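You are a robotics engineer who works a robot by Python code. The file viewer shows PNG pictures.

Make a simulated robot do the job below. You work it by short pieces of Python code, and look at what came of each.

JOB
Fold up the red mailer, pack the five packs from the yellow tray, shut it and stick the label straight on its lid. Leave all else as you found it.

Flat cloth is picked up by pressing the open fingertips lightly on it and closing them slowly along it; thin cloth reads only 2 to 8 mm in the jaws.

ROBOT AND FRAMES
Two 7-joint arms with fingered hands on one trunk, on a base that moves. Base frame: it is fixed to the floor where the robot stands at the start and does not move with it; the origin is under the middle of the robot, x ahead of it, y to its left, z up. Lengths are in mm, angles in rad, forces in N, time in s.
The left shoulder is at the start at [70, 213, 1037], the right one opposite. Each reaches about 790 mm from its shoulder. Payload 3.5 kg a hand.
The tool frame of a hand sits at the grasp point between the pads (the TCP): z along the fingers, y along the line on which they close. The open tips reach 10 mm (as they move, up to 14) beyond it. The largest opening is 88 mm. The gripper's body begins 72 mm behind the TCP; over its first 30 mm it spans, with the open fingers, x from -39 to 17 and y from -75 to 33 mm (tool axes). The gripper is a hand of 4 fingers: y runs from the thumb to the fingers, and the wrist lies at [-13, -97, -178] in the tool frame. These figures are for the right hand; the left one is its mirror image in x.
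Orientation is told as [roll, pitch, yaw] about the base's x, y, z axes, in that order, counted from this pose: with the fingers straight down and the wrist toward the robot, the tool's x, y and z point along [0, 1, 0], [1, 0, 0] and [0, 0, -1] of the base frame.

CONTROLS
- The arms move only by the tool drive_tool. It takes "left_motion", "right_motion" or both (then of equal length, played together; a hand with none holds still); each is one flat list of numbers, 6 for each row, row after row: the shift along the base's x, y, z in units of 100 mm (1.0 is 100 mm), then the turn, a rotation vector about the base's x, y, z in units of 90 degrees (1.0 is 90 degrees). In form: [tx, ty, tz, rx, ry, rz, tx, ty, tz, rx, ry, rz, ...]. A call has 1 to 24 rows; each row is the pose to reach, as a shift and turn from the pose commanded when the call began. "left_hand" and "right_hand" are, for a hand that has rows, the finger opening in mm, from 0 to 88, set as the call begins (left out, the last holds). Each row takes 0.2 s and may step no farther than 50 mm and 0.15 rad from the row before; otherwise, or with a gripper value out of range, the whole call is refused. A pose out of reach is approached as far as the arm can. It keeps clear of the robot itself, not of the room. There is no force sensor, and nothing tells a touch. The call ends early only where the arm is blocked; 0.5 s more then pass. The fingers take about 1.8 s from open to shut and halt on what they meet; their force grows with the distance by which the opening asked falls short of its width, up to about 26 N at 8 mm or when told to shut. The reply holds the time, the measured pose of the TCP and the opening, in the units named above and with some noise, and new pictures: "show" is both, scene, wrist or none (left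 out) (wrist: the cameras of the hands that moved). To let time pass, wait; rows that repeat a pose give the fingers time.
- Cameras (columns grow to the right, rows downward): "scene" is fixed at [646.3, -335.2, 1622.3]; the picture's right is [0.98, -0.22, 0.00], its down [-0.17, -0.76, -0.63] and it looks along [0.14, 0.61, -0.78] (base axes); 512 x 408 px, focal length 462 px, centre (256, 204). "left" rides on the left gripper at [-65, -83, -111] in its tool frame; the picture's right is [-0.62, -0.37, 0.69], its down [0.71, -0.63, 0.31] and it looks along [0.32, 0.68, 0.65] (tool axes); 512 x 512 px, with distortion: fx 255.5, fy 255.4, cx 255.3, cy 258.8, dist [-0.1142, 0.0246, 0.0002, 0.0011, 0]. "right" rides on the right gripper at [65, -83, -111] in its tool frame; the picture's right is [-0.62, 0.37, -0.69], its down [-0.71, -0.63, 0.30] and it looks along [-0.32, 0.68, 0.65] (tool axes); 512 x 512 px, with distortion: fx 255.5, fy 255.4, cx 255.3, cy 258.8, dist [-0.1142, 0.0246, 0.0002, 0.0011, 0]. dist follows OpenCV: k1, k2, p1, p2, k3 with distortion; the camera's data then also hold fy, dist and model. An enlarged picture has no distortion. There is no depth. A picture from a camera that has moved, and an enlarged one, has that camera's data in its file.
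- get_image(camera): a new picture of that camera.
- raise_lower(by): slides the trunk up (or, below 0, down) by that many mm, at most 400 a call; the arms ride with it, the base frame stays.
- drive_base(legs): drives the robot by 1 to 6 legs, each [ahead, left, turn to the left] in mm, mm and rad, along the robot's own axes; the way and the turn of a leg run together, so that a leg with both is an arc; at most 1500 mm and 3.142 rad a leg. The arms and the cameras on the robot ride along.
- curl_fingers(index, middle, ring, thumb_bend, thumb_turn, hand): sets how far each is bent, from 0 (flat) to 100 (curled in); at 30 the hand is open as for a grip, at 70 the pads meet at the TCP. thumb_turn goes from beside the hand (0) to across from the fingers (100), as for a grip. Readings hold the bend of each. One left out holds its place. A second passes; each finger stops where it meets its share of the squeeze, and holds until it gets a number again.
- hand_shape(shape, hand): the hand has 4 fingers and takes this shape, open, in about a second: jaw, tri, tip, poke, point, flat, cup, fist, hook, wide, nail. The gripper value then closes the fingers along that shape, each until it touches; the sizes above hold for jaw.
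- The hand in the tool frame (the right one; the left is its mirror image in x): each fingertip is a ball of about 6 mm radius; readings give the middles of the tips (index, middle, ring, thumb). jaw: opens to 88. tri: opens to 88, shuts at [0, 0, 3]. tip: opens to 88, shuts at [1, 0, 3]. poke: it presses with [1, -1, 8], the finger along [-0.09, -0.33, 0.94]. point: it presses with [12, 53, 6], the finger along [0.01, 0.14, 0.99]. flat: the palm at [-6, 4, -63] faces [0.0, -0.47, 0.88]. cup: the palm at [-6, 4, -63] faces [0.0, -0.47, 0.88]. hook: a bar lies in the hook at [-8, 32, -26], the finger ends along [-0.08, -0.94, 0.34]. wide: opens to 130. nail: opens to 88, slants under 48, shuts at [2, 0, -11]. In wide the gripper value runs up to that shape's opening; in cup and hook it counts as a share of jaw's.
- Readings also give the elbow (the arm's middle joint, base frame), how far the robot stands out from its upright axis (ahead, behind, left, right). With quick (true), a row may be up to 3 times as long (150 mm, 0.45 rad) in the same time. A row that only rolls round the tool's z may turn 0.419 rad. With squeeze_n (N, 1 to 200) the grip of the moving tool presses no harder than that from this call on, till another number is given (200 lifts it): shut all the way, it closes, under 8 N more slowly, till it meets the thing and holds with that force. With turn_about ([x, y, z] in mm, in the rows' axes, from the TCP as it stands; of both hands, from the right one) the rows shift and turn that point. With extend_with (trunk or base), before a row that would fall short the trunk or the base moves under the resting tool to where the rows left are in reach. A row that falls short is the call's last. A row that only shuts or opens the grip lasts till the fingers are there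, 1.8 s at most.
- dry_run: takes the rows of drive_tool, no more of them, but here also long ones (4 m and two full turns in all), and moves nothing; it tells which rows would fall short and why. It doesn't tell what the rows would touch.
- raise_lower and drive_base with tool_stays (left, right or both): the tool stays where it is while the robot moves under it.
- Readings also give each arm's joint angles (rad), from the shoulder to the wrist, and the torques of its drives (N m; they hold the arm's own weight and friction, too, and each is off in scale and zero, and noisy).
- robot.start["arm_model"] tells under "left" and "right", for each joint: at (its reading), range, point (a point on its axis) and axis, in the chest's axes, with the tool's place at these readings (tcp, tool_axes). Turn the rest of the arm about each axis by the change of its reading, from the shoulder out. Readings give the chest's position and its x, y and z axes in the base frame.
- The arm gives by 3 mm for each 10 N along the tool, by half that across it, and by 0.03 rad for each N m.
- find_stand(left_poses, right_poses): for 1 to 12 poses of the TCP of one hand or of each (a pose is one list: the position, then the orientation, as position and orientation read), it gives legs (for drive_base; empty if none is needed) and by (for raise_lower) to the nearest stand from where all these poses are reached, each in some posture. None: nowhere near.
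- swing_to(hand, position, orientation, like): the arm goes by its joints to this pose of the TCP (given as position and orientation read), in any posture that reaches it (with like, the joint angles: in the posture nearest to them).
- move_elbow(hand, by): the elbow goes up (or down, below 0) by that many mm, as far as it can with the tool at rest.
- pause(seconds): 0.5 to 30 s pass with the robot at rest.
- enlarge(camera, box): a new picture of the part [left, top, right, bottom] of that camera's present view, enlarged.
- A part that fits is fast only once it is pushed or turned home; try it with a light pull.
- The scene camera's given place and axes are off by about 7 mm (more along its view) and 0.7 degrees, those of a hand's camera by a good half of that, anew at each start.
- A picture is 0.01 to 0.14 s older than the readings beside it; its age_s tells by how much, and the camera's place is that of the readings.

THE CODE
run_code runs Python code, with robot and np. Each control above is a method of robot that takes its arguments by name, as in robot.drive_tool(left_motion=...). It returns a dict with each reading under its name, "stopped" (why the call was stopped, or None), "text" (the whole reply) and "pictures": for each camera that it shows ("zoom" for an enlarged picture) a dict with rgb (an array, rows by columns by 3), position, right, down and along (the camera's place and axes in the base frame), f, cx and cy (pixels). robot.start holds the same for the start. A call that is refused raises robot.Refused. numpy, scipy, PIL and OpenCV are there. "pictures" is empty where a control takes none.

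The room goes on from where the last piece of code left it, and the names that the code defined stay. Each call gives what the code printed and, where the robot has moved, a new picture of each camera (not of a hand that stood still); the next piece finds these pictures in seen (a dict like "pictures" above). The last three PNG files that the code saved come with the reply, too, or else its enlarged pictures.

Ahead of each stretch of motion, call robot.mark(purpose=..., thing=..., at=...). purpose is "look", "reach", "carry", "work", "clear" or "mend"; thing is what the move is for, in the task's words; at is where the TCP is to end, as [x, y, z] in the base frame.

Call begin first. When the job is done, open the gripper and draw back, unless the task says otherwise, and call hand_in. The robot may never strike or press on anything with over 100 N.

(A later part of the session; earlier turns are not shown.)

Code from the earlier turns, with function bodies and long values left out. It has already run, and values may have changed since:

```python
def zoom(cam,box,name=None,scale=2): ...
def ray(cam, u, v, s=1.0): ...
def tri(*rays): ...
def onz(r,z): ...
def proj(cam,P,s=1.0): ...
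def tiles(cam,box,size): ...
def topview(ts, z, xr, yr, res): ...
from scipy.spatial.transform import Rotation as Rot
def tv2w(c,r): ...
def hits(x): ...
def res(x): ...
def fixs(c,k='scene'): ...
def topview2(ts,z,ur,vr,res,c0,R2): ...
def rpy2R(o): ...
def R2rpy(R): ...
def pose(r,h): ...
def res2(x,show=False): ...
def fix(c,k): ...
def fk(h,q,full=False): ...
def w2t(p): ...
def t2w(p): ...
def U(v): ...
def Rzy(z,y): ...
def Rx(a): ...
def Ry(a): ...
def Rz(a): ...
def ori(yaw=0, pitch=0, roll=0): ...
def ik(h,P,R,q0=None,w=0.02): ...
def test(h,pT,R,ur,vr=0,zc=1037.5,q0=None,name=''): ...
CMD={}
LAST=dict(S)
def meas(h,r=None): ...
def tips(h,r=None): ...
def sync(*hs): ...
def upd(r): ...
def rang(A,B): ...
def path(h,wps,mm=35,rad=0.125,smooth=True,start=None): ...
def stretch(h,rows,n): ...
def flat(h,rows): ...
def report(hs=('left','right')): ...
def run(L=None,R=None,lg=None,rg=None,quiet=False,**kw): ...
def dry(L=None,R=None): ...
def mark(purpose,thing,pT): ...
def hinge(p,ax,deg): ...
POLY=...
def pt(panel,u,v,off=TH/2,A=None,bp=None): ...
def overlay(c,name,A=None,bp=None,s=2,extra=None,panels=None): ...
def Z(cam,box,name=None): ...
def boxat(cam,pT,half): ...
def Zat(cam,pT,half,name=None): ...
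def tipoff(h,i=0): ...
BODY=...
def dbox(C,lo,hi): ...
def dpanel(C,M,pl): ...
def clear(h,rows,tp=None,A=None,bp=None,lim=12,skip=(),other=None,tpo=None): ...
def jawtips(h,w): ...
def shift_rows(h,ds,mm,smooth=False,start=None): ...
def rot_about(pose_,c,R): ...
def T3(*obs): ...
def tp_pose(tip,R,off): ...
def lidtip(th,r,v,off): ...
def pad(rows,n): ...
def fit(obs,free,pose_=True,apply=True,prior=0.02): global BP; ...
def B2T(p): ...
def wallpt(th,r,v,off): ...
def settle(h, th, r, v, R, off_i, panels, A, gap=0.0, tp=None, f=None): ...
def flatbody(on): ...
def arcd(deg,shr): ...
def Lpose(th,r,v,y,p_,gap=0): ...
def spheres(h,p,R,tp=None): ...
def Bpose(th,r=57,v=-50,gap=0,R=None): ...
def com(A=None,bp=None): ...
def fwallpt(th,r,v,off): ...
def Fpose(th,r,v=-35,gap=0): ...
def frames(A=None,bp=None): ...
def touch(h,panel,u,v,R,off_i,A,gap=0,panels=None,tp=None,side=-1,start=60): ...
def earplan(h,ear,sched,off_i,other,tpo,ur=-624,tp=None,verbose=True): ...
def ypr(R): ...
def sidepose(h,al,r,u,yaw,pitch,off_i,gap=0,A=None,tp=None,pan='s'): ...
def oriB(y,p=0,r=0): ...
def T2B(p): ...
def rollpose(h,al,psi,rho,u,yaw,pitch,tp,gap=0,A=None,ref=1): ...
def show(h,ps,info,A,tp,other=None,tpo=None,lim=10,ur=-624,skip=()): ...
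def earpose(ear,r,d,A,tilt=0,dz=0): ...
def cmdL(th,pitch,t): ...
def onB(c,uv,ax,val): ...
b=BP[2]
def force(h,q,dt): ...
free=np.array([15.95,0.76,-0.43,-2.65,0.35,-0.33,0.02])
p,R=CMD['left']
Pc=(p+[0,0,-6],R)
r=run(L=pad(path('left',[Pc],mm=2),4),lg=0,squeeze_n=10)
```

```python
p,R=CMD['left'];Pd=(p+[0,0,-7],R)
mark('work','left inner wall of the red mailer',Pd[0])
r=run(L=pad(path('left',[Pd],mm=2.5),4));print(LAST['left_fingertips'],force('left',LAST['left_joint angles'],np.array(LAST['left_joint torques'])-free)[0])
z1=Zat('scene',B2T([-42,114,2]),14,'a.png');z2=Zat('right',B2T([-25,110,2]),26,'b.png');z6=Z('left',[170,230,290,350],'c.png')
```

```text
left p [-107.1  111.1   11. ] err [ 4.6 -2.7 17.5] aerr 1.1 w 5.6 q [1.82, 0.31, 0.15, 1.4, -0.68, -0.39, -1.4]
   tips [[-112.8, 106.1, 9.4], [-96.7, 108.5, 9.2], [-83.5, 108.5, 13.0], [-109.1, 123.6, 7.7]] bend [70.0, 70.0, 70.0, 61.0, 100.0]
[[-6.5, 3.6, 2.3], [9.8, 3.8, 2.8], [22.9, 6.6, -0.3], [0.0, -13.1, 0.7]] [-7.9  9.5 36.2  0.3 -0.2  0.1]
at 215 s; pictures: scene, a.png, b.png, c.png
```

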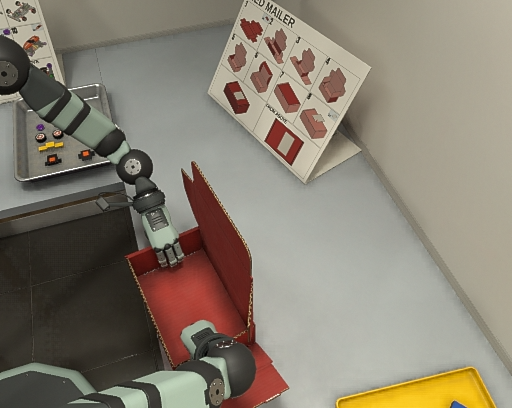

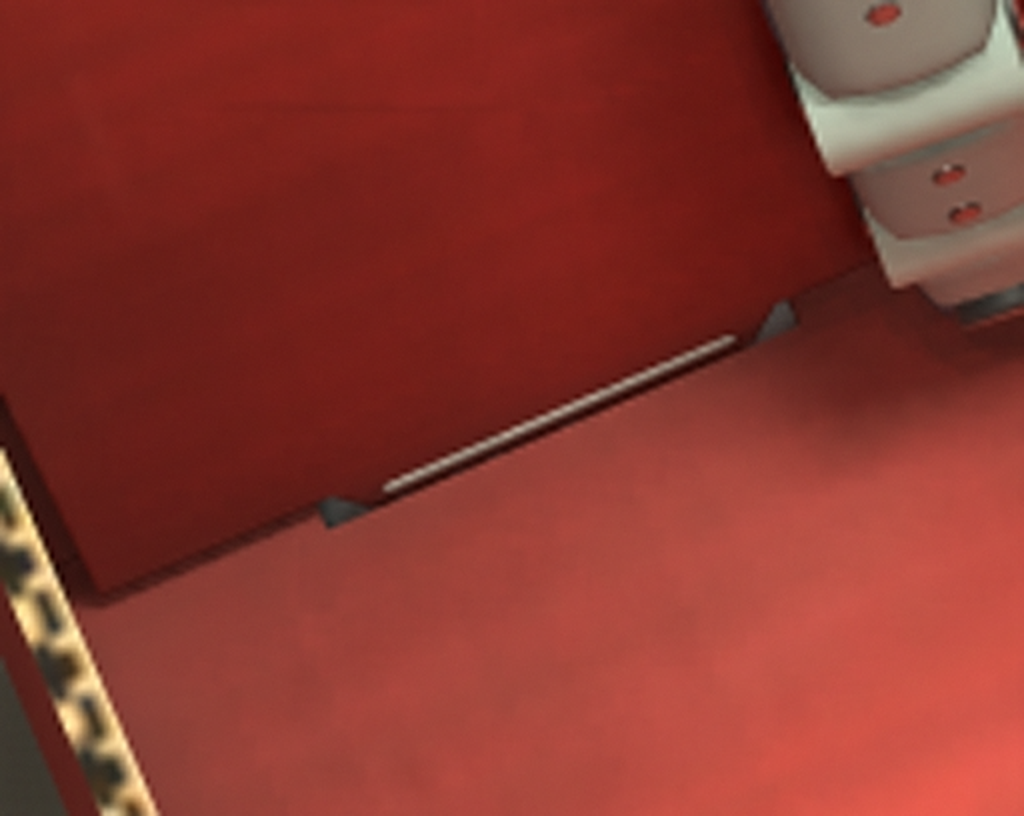

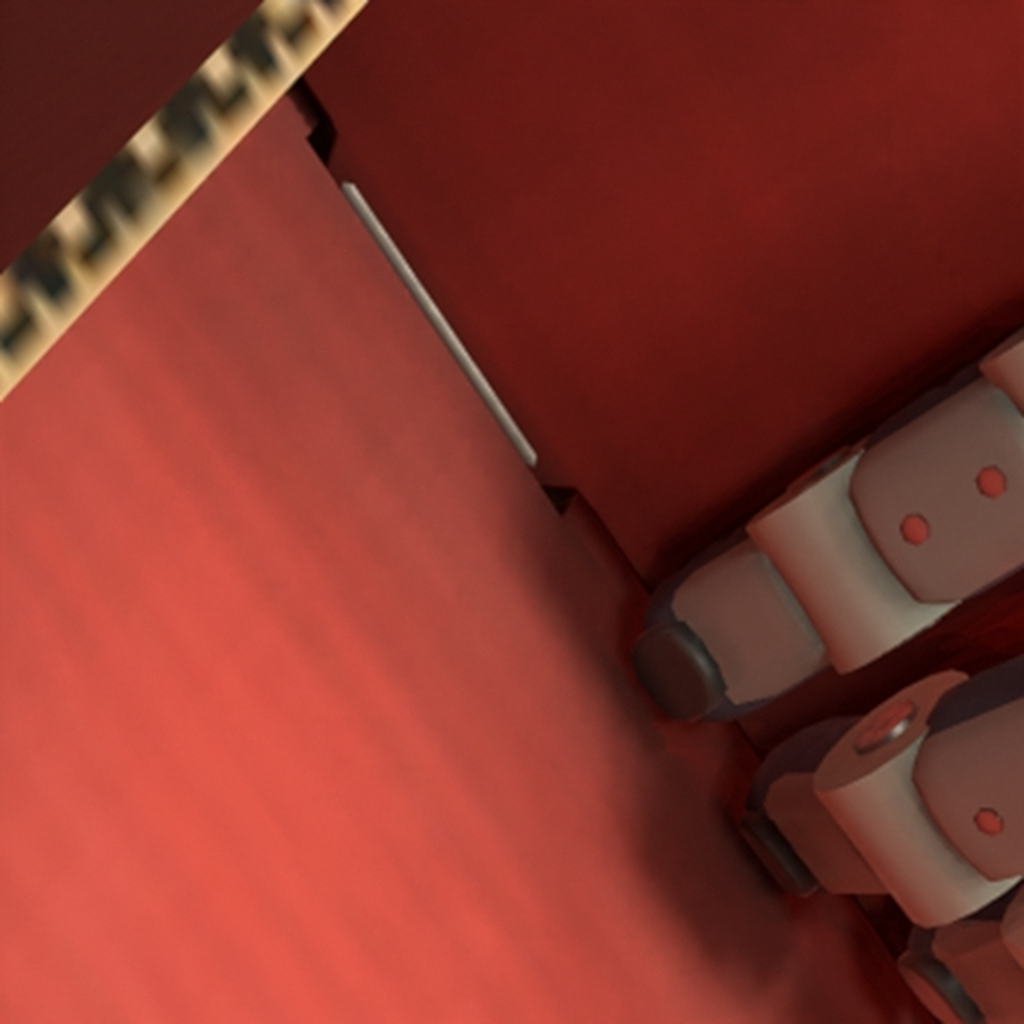

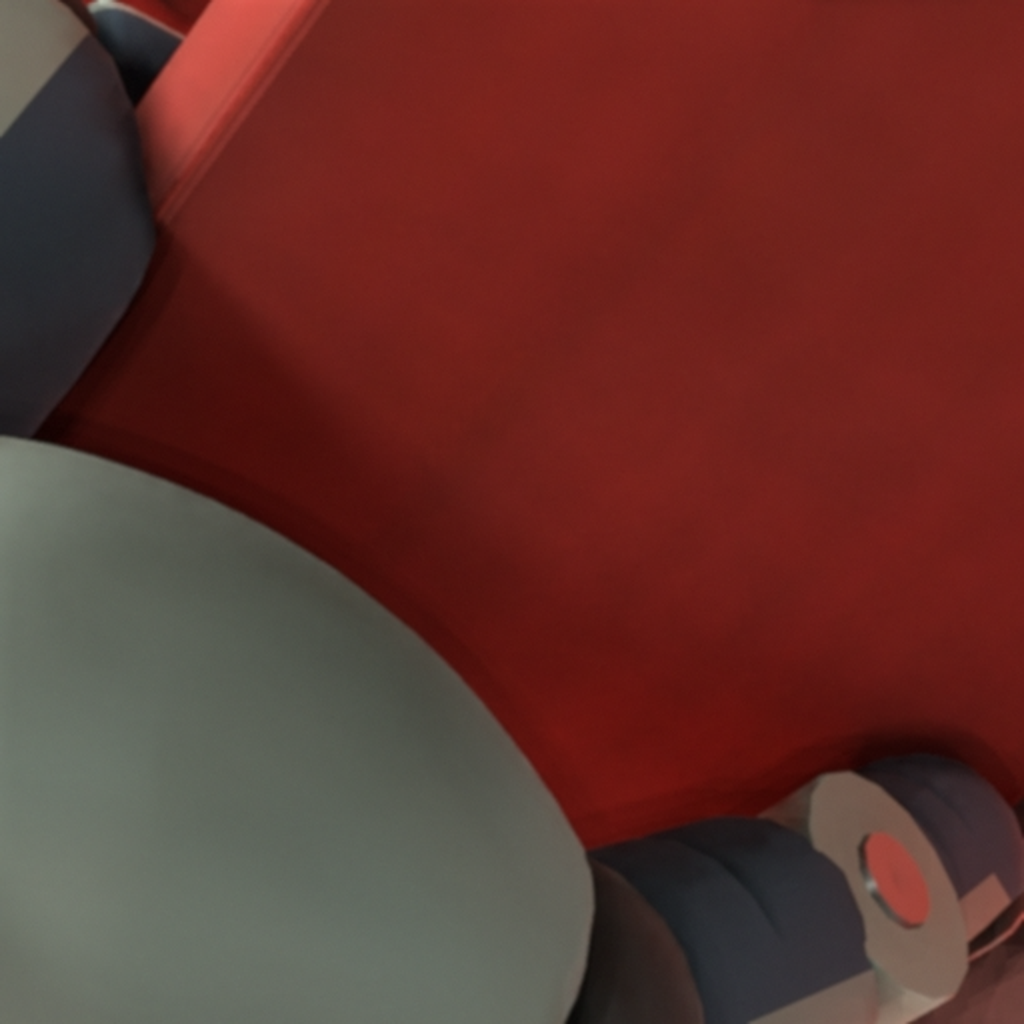

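```python
p,R=CMD['left'];pm,_=meas('left');c0=B2T([3,115,77])+(p-pm)
Q=Rot.from_rotvec(Rz(b)@[0,np.radians(9),0]).as_matrix();Pe=rot_about((p,R),c0,Q);Pe=(Pe[0]+[0,0,-1],Pe[1])
mark('work','left inner wall of the red mailer',Pe[0])
r=run(L=pad(path('left',[Pe],mm=3,rad=0.05),5));print(LAST['left_fingertips'],force('left',LAST['left_joint angles'],np.array(LAST['left_joint torques'])-free)[0])
z1=Zat('scene',B2T([-42,114,2]),14,'a.png');z2=Zat('right',B2T([-25,110,2]),26,'b.png');cs=Z('scene',[110,225,230,321],'c.png')
```

```text
left p [-108.4  108.4   13. ] err [13.4 -3.7 18.2] aerr 3.6 w 4.9 q [1.78, 0.33, 0.19, 1.32, -0.68, -0.52, -1.29]
   tips [[-114.2, 103.4, 12.1], [-98.2, 105.8, 10.1], [-84.7, 106.0, 12.4], [-109.2, 121.5, 8.7]] bend [70.0, 71.0, 70.0, 61.0, 100.0]
[[-6.5, 3.6, 2.3], [9.8, 3.8, 2.8], [22.9, 6.6, -0.3], [1.8, -13.6, 1.4]] [ 5.   8.8 33.1  0.6 -0.6 -0.2]
at 216 s; pictures: scene, left, a.png, b.png, c.png
```

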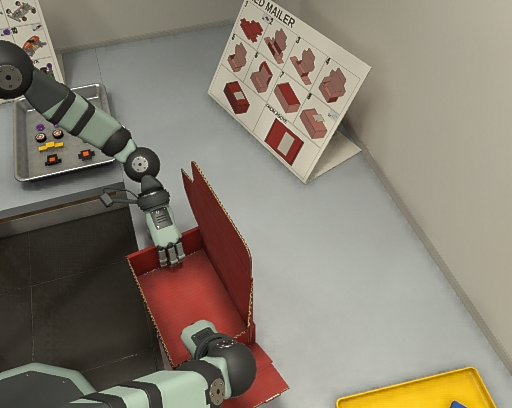

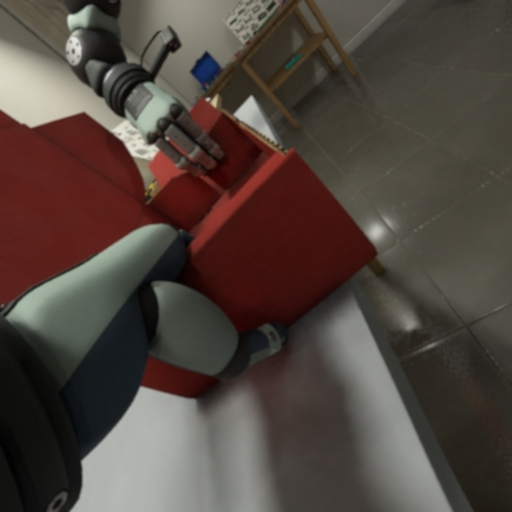

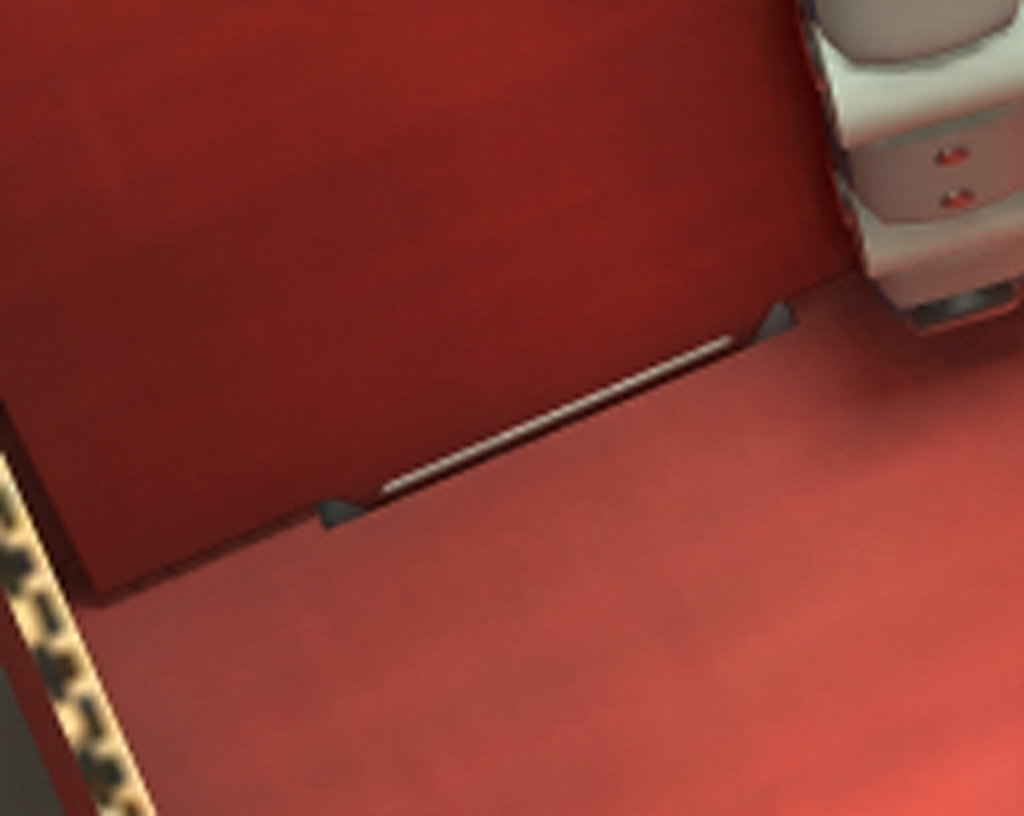

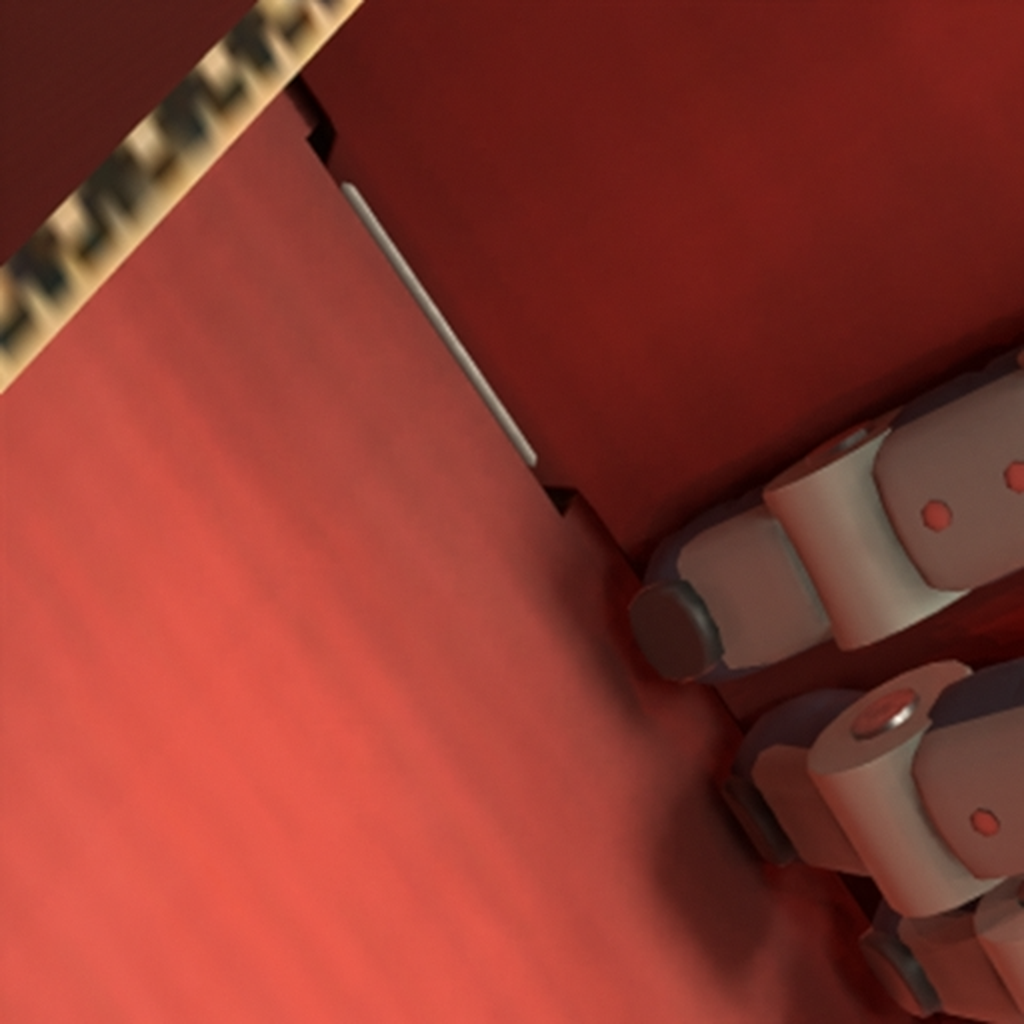

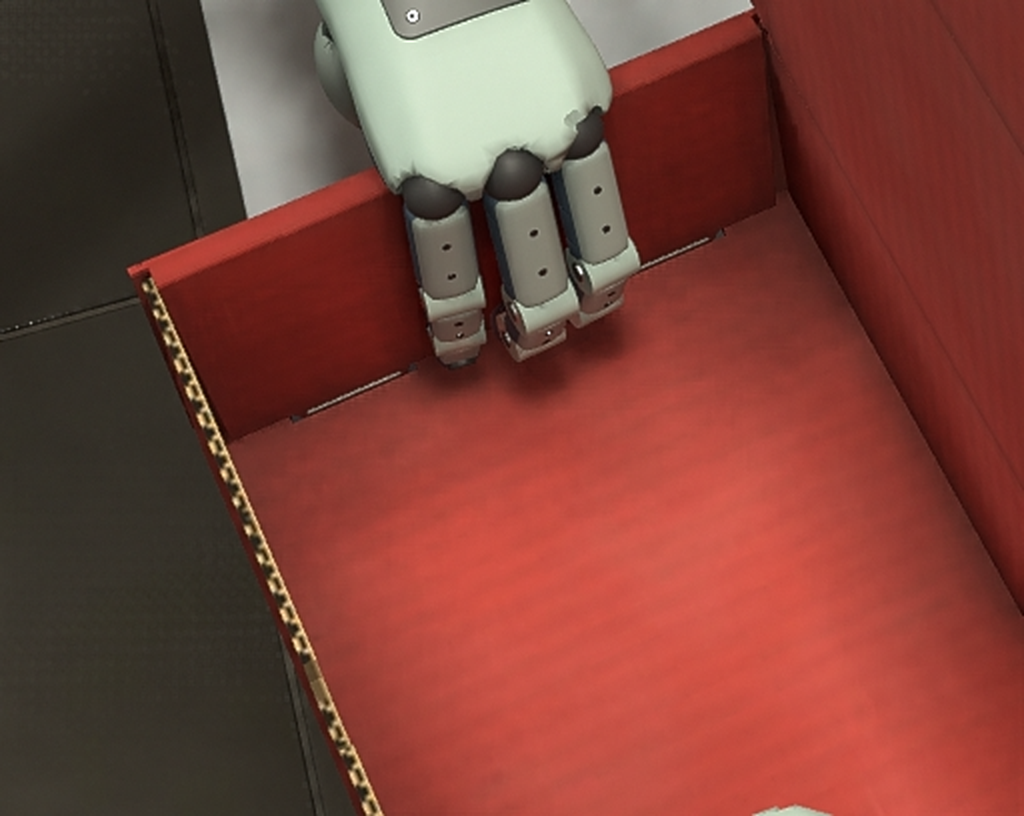

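```python
import inspect
print(POLY.keys(), BODY)
report()
cs=Z('scene',boxat('scene',np.array([-80,0,40.]),110),'a.png') if False else None
c=fix(robot.get_image(camera='scene')['pictures']['scene'],'scene') ; overlay(c,'s.png')
cl=fix(robot.get_image(camera='left')['pictures']['left'],'left'); overlay(cl,'l.png',panels=[])
cr=fix(robot.get_image(camera='right')['pictures']['right'],'right'); overlay(cr,'r.png',panels=[])
```

```text
dict_keys(['base', 'F', 'B', 'lid', 'tuck', 'dL', 'eFL', 'eBL', 'sL', 'tL', 'iL', 'dR', 'eFR', 'eBR', 'sR', 'tR', 'iR']) [[   9.   24.  -64.    9.]
 [  -9.   26.  -64.    9.]
 [ -27.   22.  -66.    9.]
 [  -9.    5.  -80.   22.]
 [ -10.  -20. -100.   26.]
 [   5.  -38.  -65.   18.]
 [ -13.  -50. -118.   36.]
 [ -13.  -72. -147.   38.]
 [ -13.  -97. -178.   44.]
 [  69.  -93. -121.   22.]
 [  35.  -72. -122.   10.]]
left p [-108.4  108.4   13. ] err [13.4 -3.7 18.2] aerr 3.6 w 4.9 q [1.78, 0.33, 0.19, 1.32, -0.68, -0.52, -1.29]
   tips [[-114.2, 103.4, 12.1], [-98.2, 105.8, 10.1], [-84.7, 106.0, 12.4], [-109.2, 121.5, 8.7]] bend [70.0, 71.0, 70.0, 61.0, 100.0]
right p [ -91.2 -119.1   42.8] err [2.8 1.  1.7] aerr 0.3 w 0.2 q [1.84, 0.33, 0.49, 1.24, -0.08, -0.86, -1.84]
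   tips [[-95.9, -118.1, 40.1], [-82.7, -115.4, 40.8], [-68.4, -113.8, 42.9], [-90.0, -126.4, 40.4]] bend [70.0, 71.0, 72.0, 69.0, 100.0]
at 216 s; pictures: s.png, l.png, r.png
```

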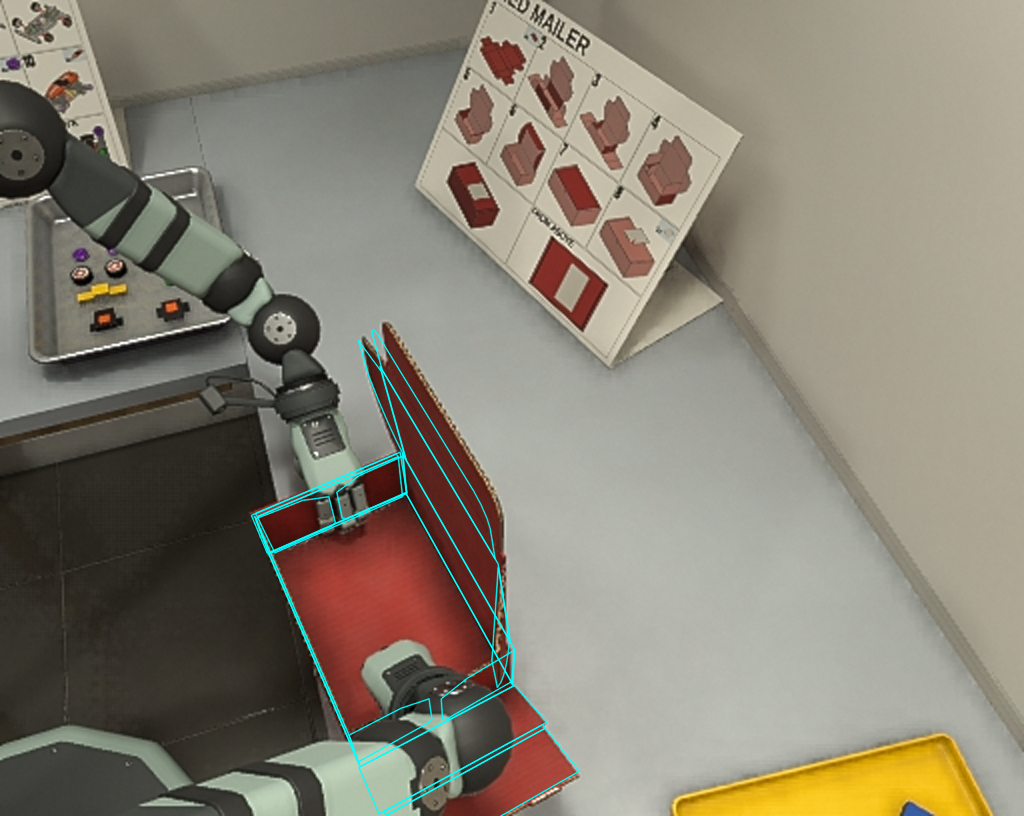

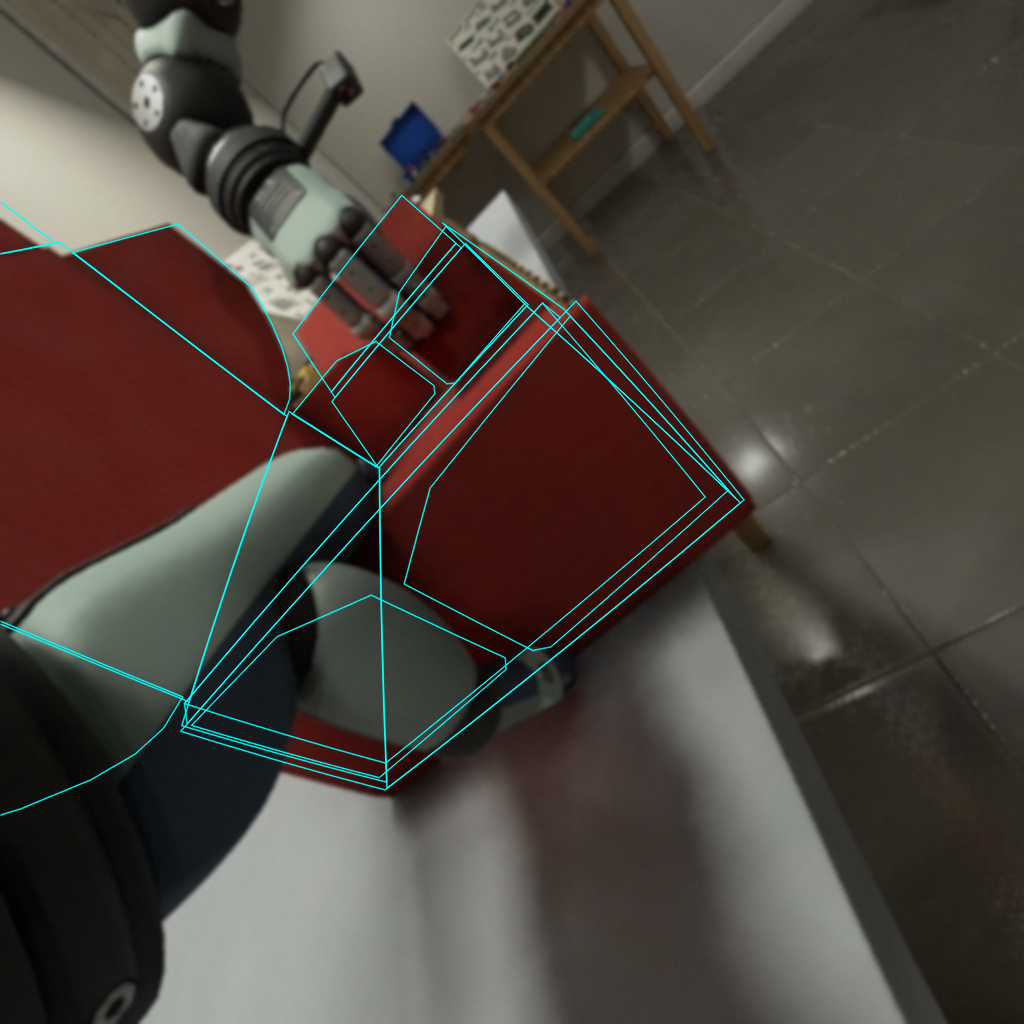

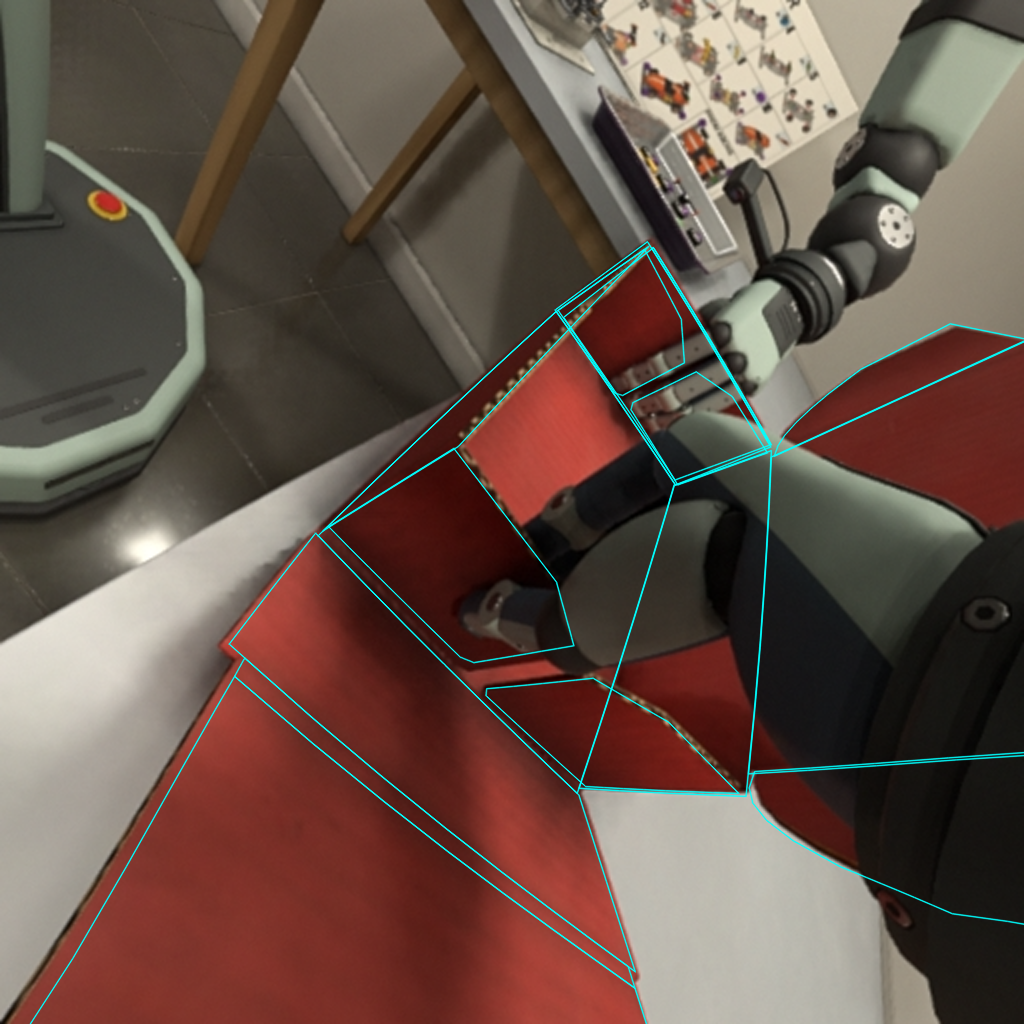

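```python
za=Zat('right',B2T(np.array([-40.5,114,3.])),22,'a.png')
zb=Zat('right',B2T(np.array([0,114,30.])),75,'b.png')
zc=Zat('scene',B2T(np.array([0,114,30.])),45,'c.png')
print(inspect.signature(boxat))
```

```text
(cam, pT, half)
at 216 s; pictures: a.png, b.png, c.png
```

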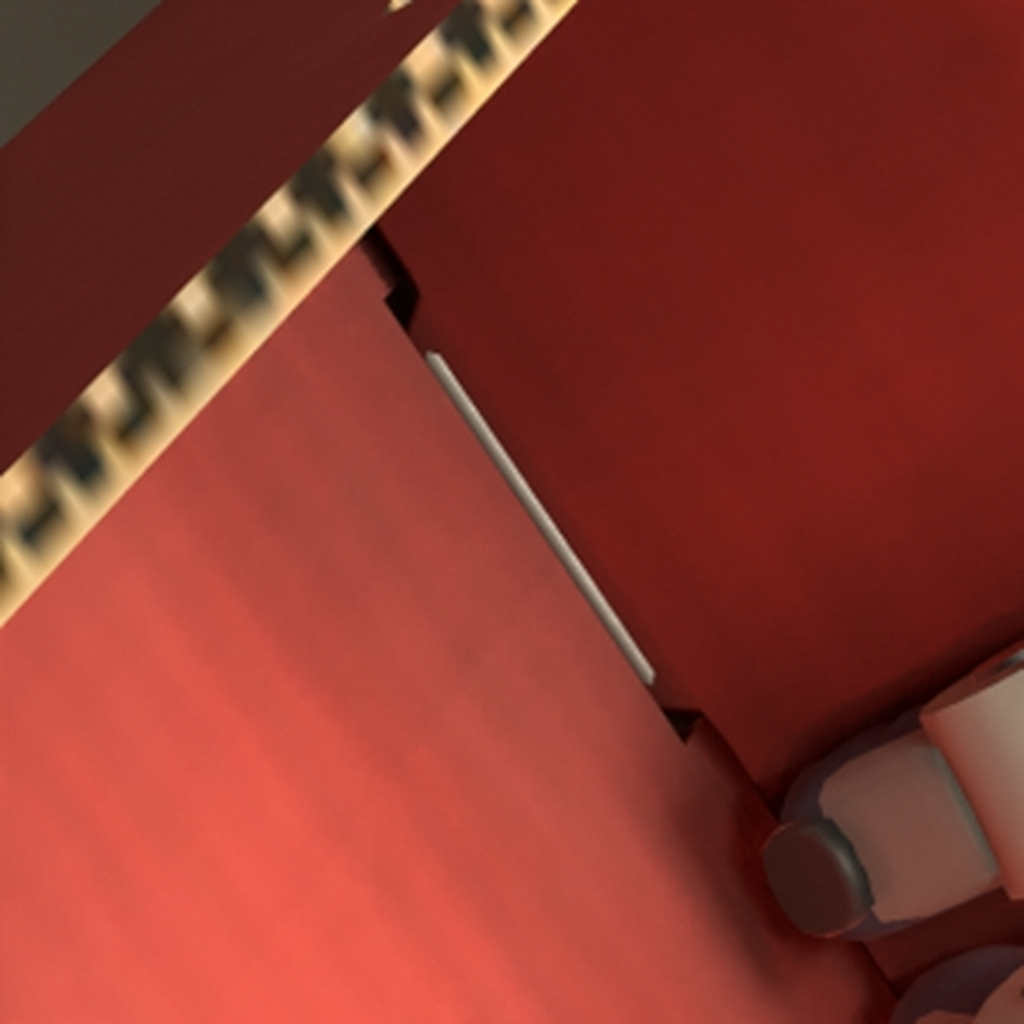

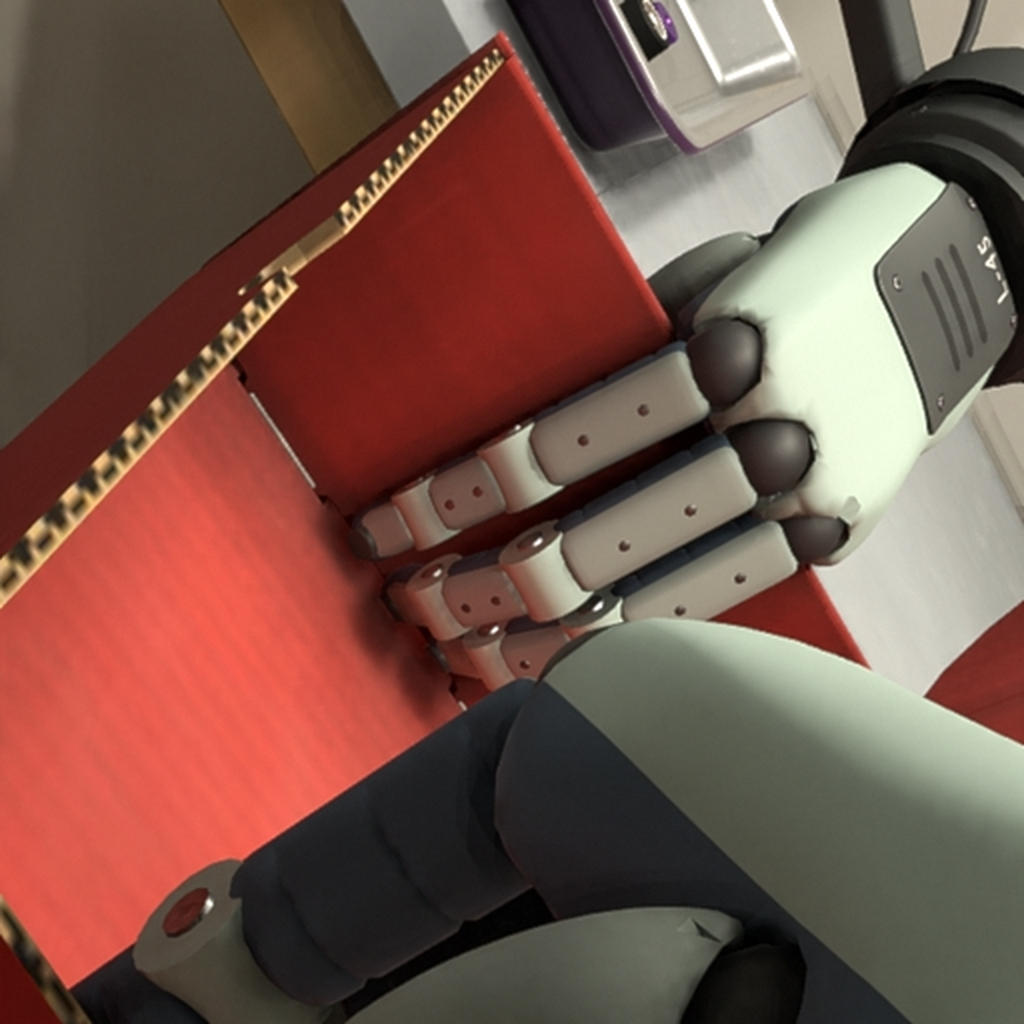

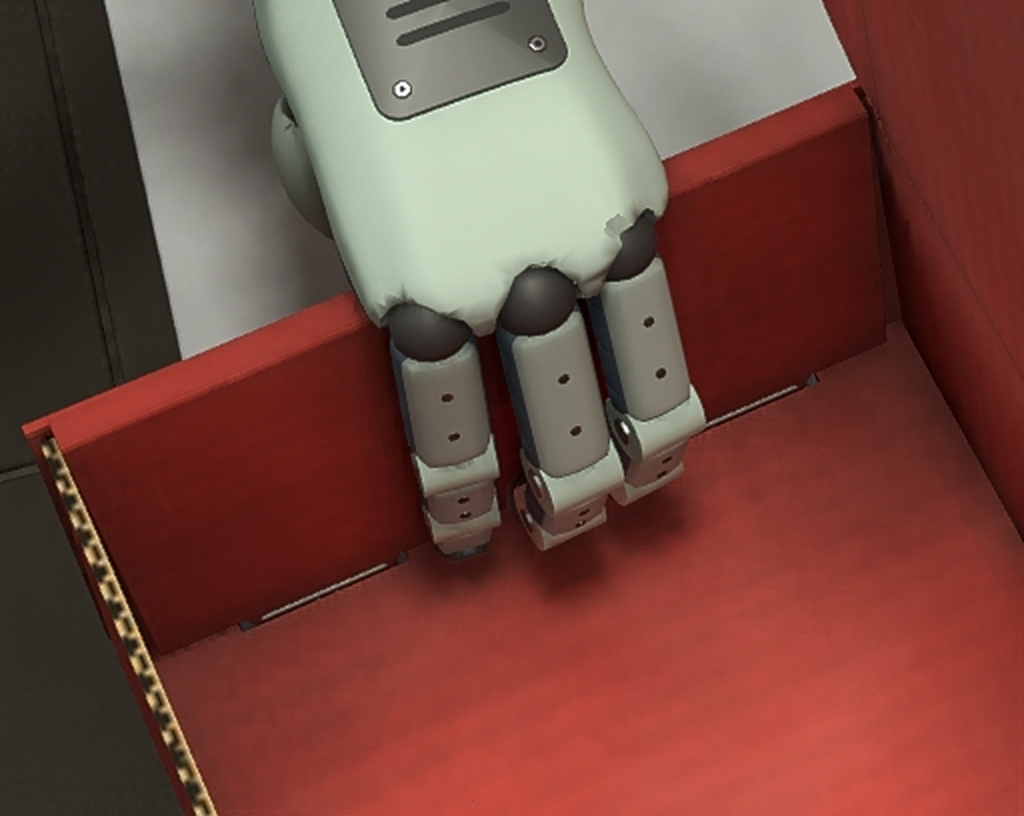

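```python
p0,R0_=meas('left')
print(T2B(p0))
Rh=oriB(-90,8)
pa=B2T(np.array([-8,113.5,15.])); pb=B2T(np.array([-8,116,36.]))
rows=path('left',[(np.array([-110.5,109,11.]),R0_)],mm=12)+path('left',[(pb,Rh)],mm=9,rad=0.06,start=(np.array([-110.5,109,11.]),R0_))
print(len(rows))
mark('work','red mailer: check that the left wall holds',pb)
run(L=rows,lg=28,squeeze_n=200)
za2=Zat('right',B2T(np.array([-40.5,114,3.])),22,'a.png')
zb2=Zat('right',B2T(np.array([0,114,30.])),75,'b.png')
zc2=Zat('scene',B2T(np.array([0,114,30.])),45,'c.png')
```

```text
[ -8.  111.9  13. ]
5
left p [-106.6  113.3   36.3] err [2.4 0.8 0.3] aerr 0.2 w 26.9 q [1.93, 0.28, 0.12, 1.49, -0.63, -0.4, -1.35]
   tips [[-108.8, 91.8, 34.9], [-93.3, 94.1, 35.9], [-81.3, 98.0, 39.5], [-109.2, 133.0, 30.8]] bend [57.0, 57.0, 58.0, 57.0, 100.0]
at 218 s; pictures: scene, left, a.png, b.png, c.png
```

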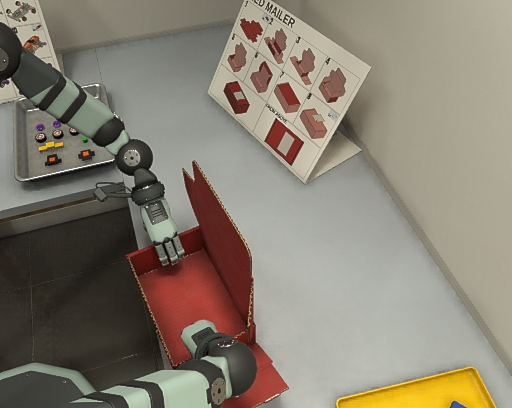

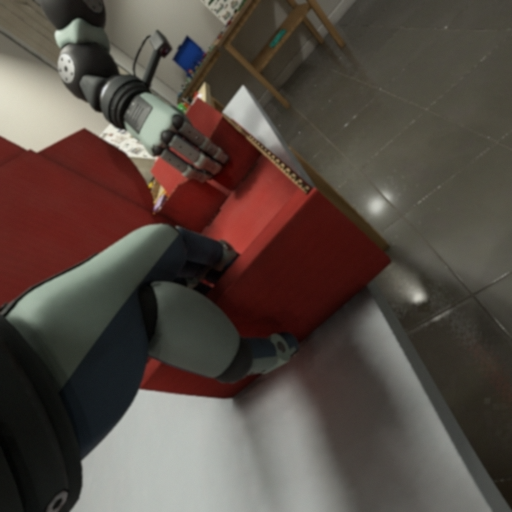

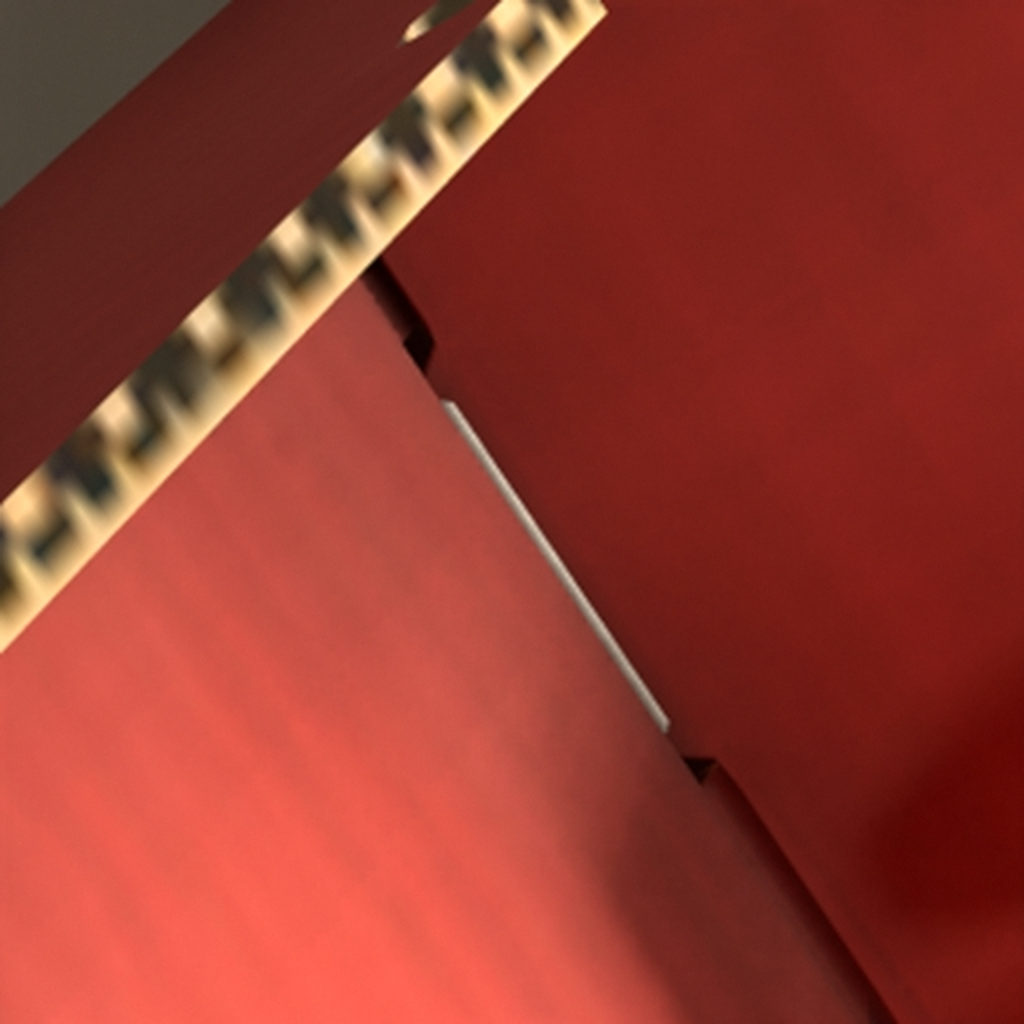

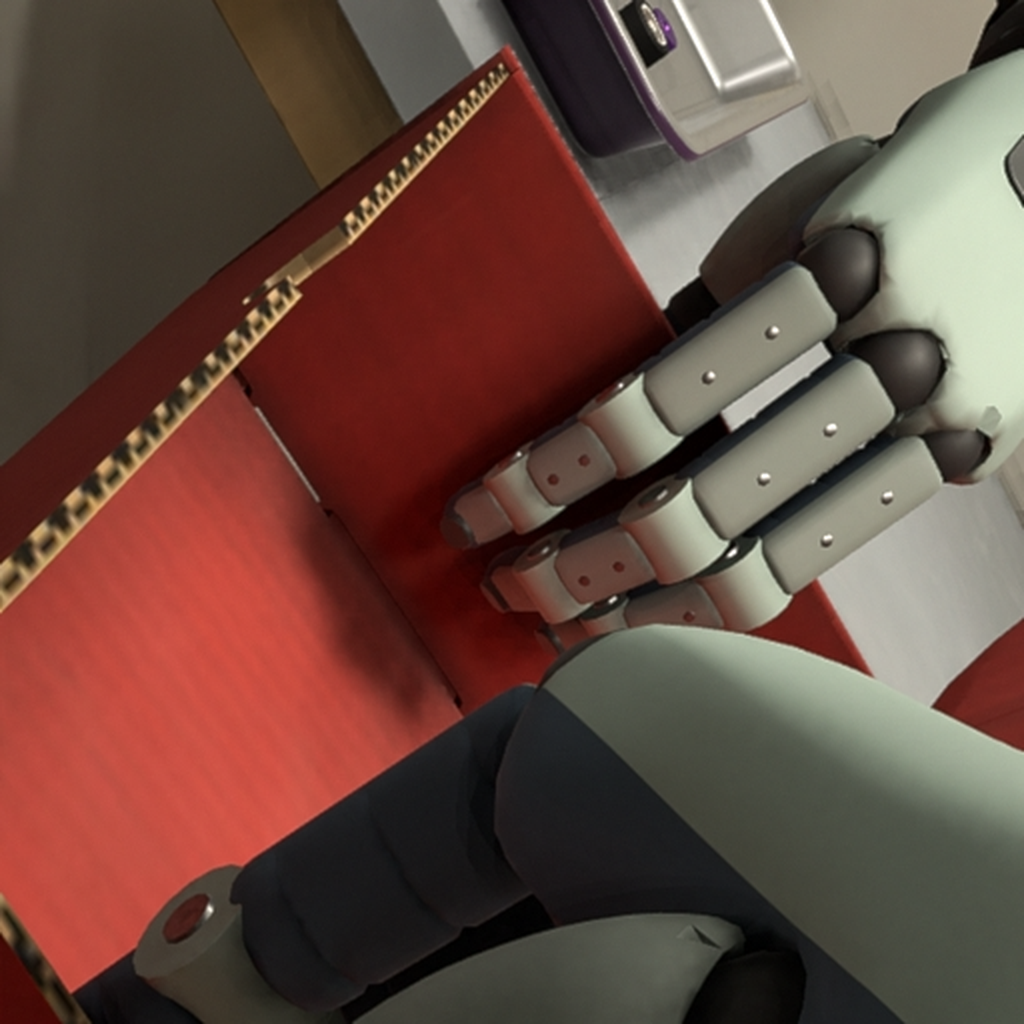

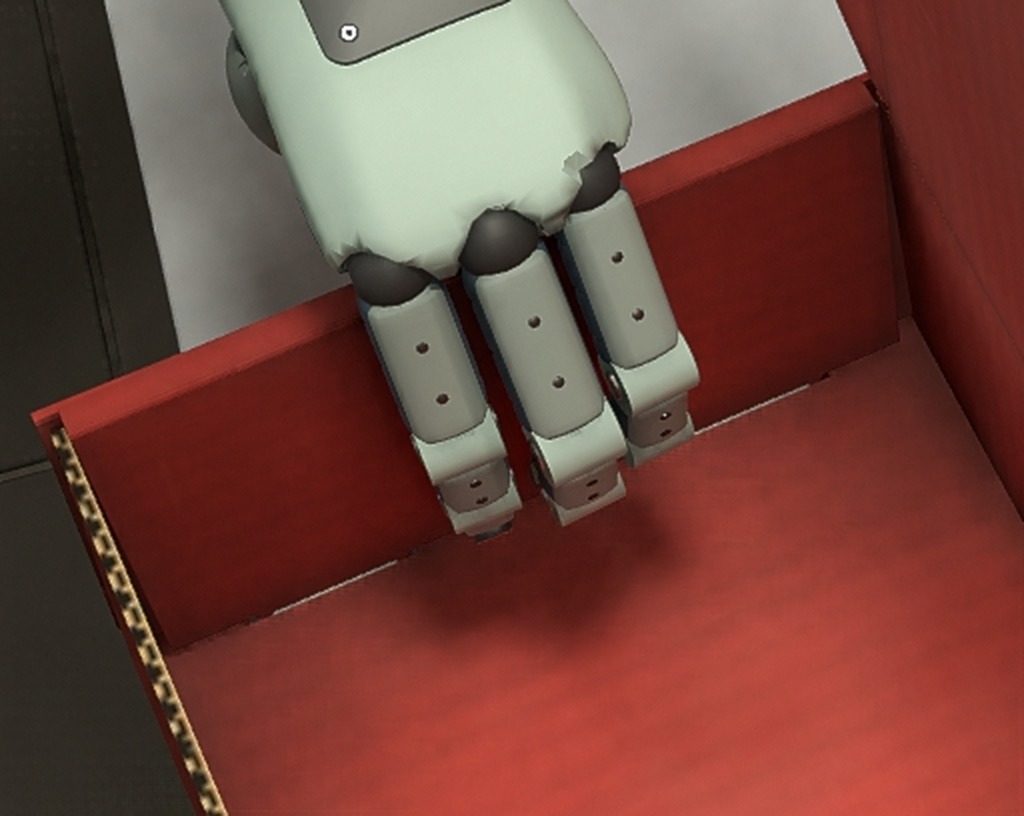

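```python
z1=Zat('left',B2T(np.array([-72,119,74.])),22,'a.png')
z2=Zat('right',B2T(np.array([-72,118,72.])),12,'b.png')
z3=Zat('scene',B2T(np.array([-55,116,35.])),22,'c.png')
print({k:np.round(v,1).tolist() for k,v in POLY.items() if k in('sL','tL','iL','dR','tuck','lid','eFR')})
print(LAST['text'][:1500] if 'text' in LAST else LAST.keys())
```

```text
{'lid': [[149.7, -109.8], [298.7, -109.8], [298.7, 109.8], [149.7, 109.8]], 'tuck': [[298.7, -105.0], [344.0, -105.0], [354.0, -102.0], [362.0, -94.0], [365.0, -84.0], [365.0, 84.0], [362.0, 94.0], [354.0, 102.0], [344.0, 105.0], [298.7, 105.0]], 'sL': [[-77.7, 120.7], [77.7, 120.7], [77.7, 194.0], [-77.7, 194.0]], 'tL': [[-73.5, 194.0], [73.5, 194.0], [73.2, 200.4], [-73.2, 200.4]], 'iL': [[-73.2, 200.4], [73.2, 200.4], [70.8, 271.6], [-70.8, 271.6]], 'dR': [[152.0, -109.0], [154.4, -121.0], [159.3, -131.0], [167.2, -141.0], [178.0, -151.0], [192.0, -161.0], [214.5, -173.0], [270.0, -173.0], [291.5, -109.0]], 'eFR': [[-79.7, -117.3], [-79.7, -186.0], [-83.7, -190.0], [-131.7, -190.0], [-144.0, -164.5], [-147.0, -117.3]]}
t: 218.3
left_position: [576.9, 190.9, 817.6]
left_orientation: [-0.003, -0.14, -1.288]
left_gripper_width: 26.9
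left_shape: jaw
left_bend: [57.0, 57.0, 58.0, 57.0, 100.0]
left_fingertips: [[-5.8, 20.4, 4.3], [9.9, 20.9, 3.3], [22.4, 19.6, -0.5], [0.9, -20.5, 2.7]]
left_joint angles: [1.934, 0.281, 0.12, 1.487, -0.63, -0.403, -1.354]
left_joint torques: [15.7, -0.82, 2.22, -3.15, -0.9, 0.17, 0.02]
left_elbow: [388.4, 346.6, 1207.3]
right_position: [618.7, -39.0, 823.3]
right_orientation: [0.007, -0.002, 1.89]
right_gripper_width: 0.2
right_shape: wide
right_bend: [70.0, 71.0, 72.0, 69.0, 100.0]
right_fingertips: [[4.4, 1.9, 2.7], [-9.1, 1.9, 2.0], [-23.4, 0.5, -0.2], [0.3, -7.4, 2.4]]
right_joint angles: [1.85, 0.333, 0.489, 1.253, -0.075, -0.86, -1.836]
right_joint torques: [12.91, -0.96, 3.42, -2.43, -0.52, 0.24, 0.0]
right_elbow: [455.0, -236.9, 1186.3]
left joints allow a turn about the tool's z of: [2.618, -5.411]
trunk travel left (down, up): [-696.0, 144.0]
robot x, y, heading: [74.4, 17.1, 0.112]
stands out: [611.0, 265.0, 351.0, 369.0]
chest position: [77.6, 20.6, 1133.0]
chest axes: [[0.9937, 0.1118, -0.0032], [-0.1118, 0.9937, 0.0001], [0.0032, 0.0003, 1.0]]
at 218 s; pictures: a.png, b.png, c.png
```

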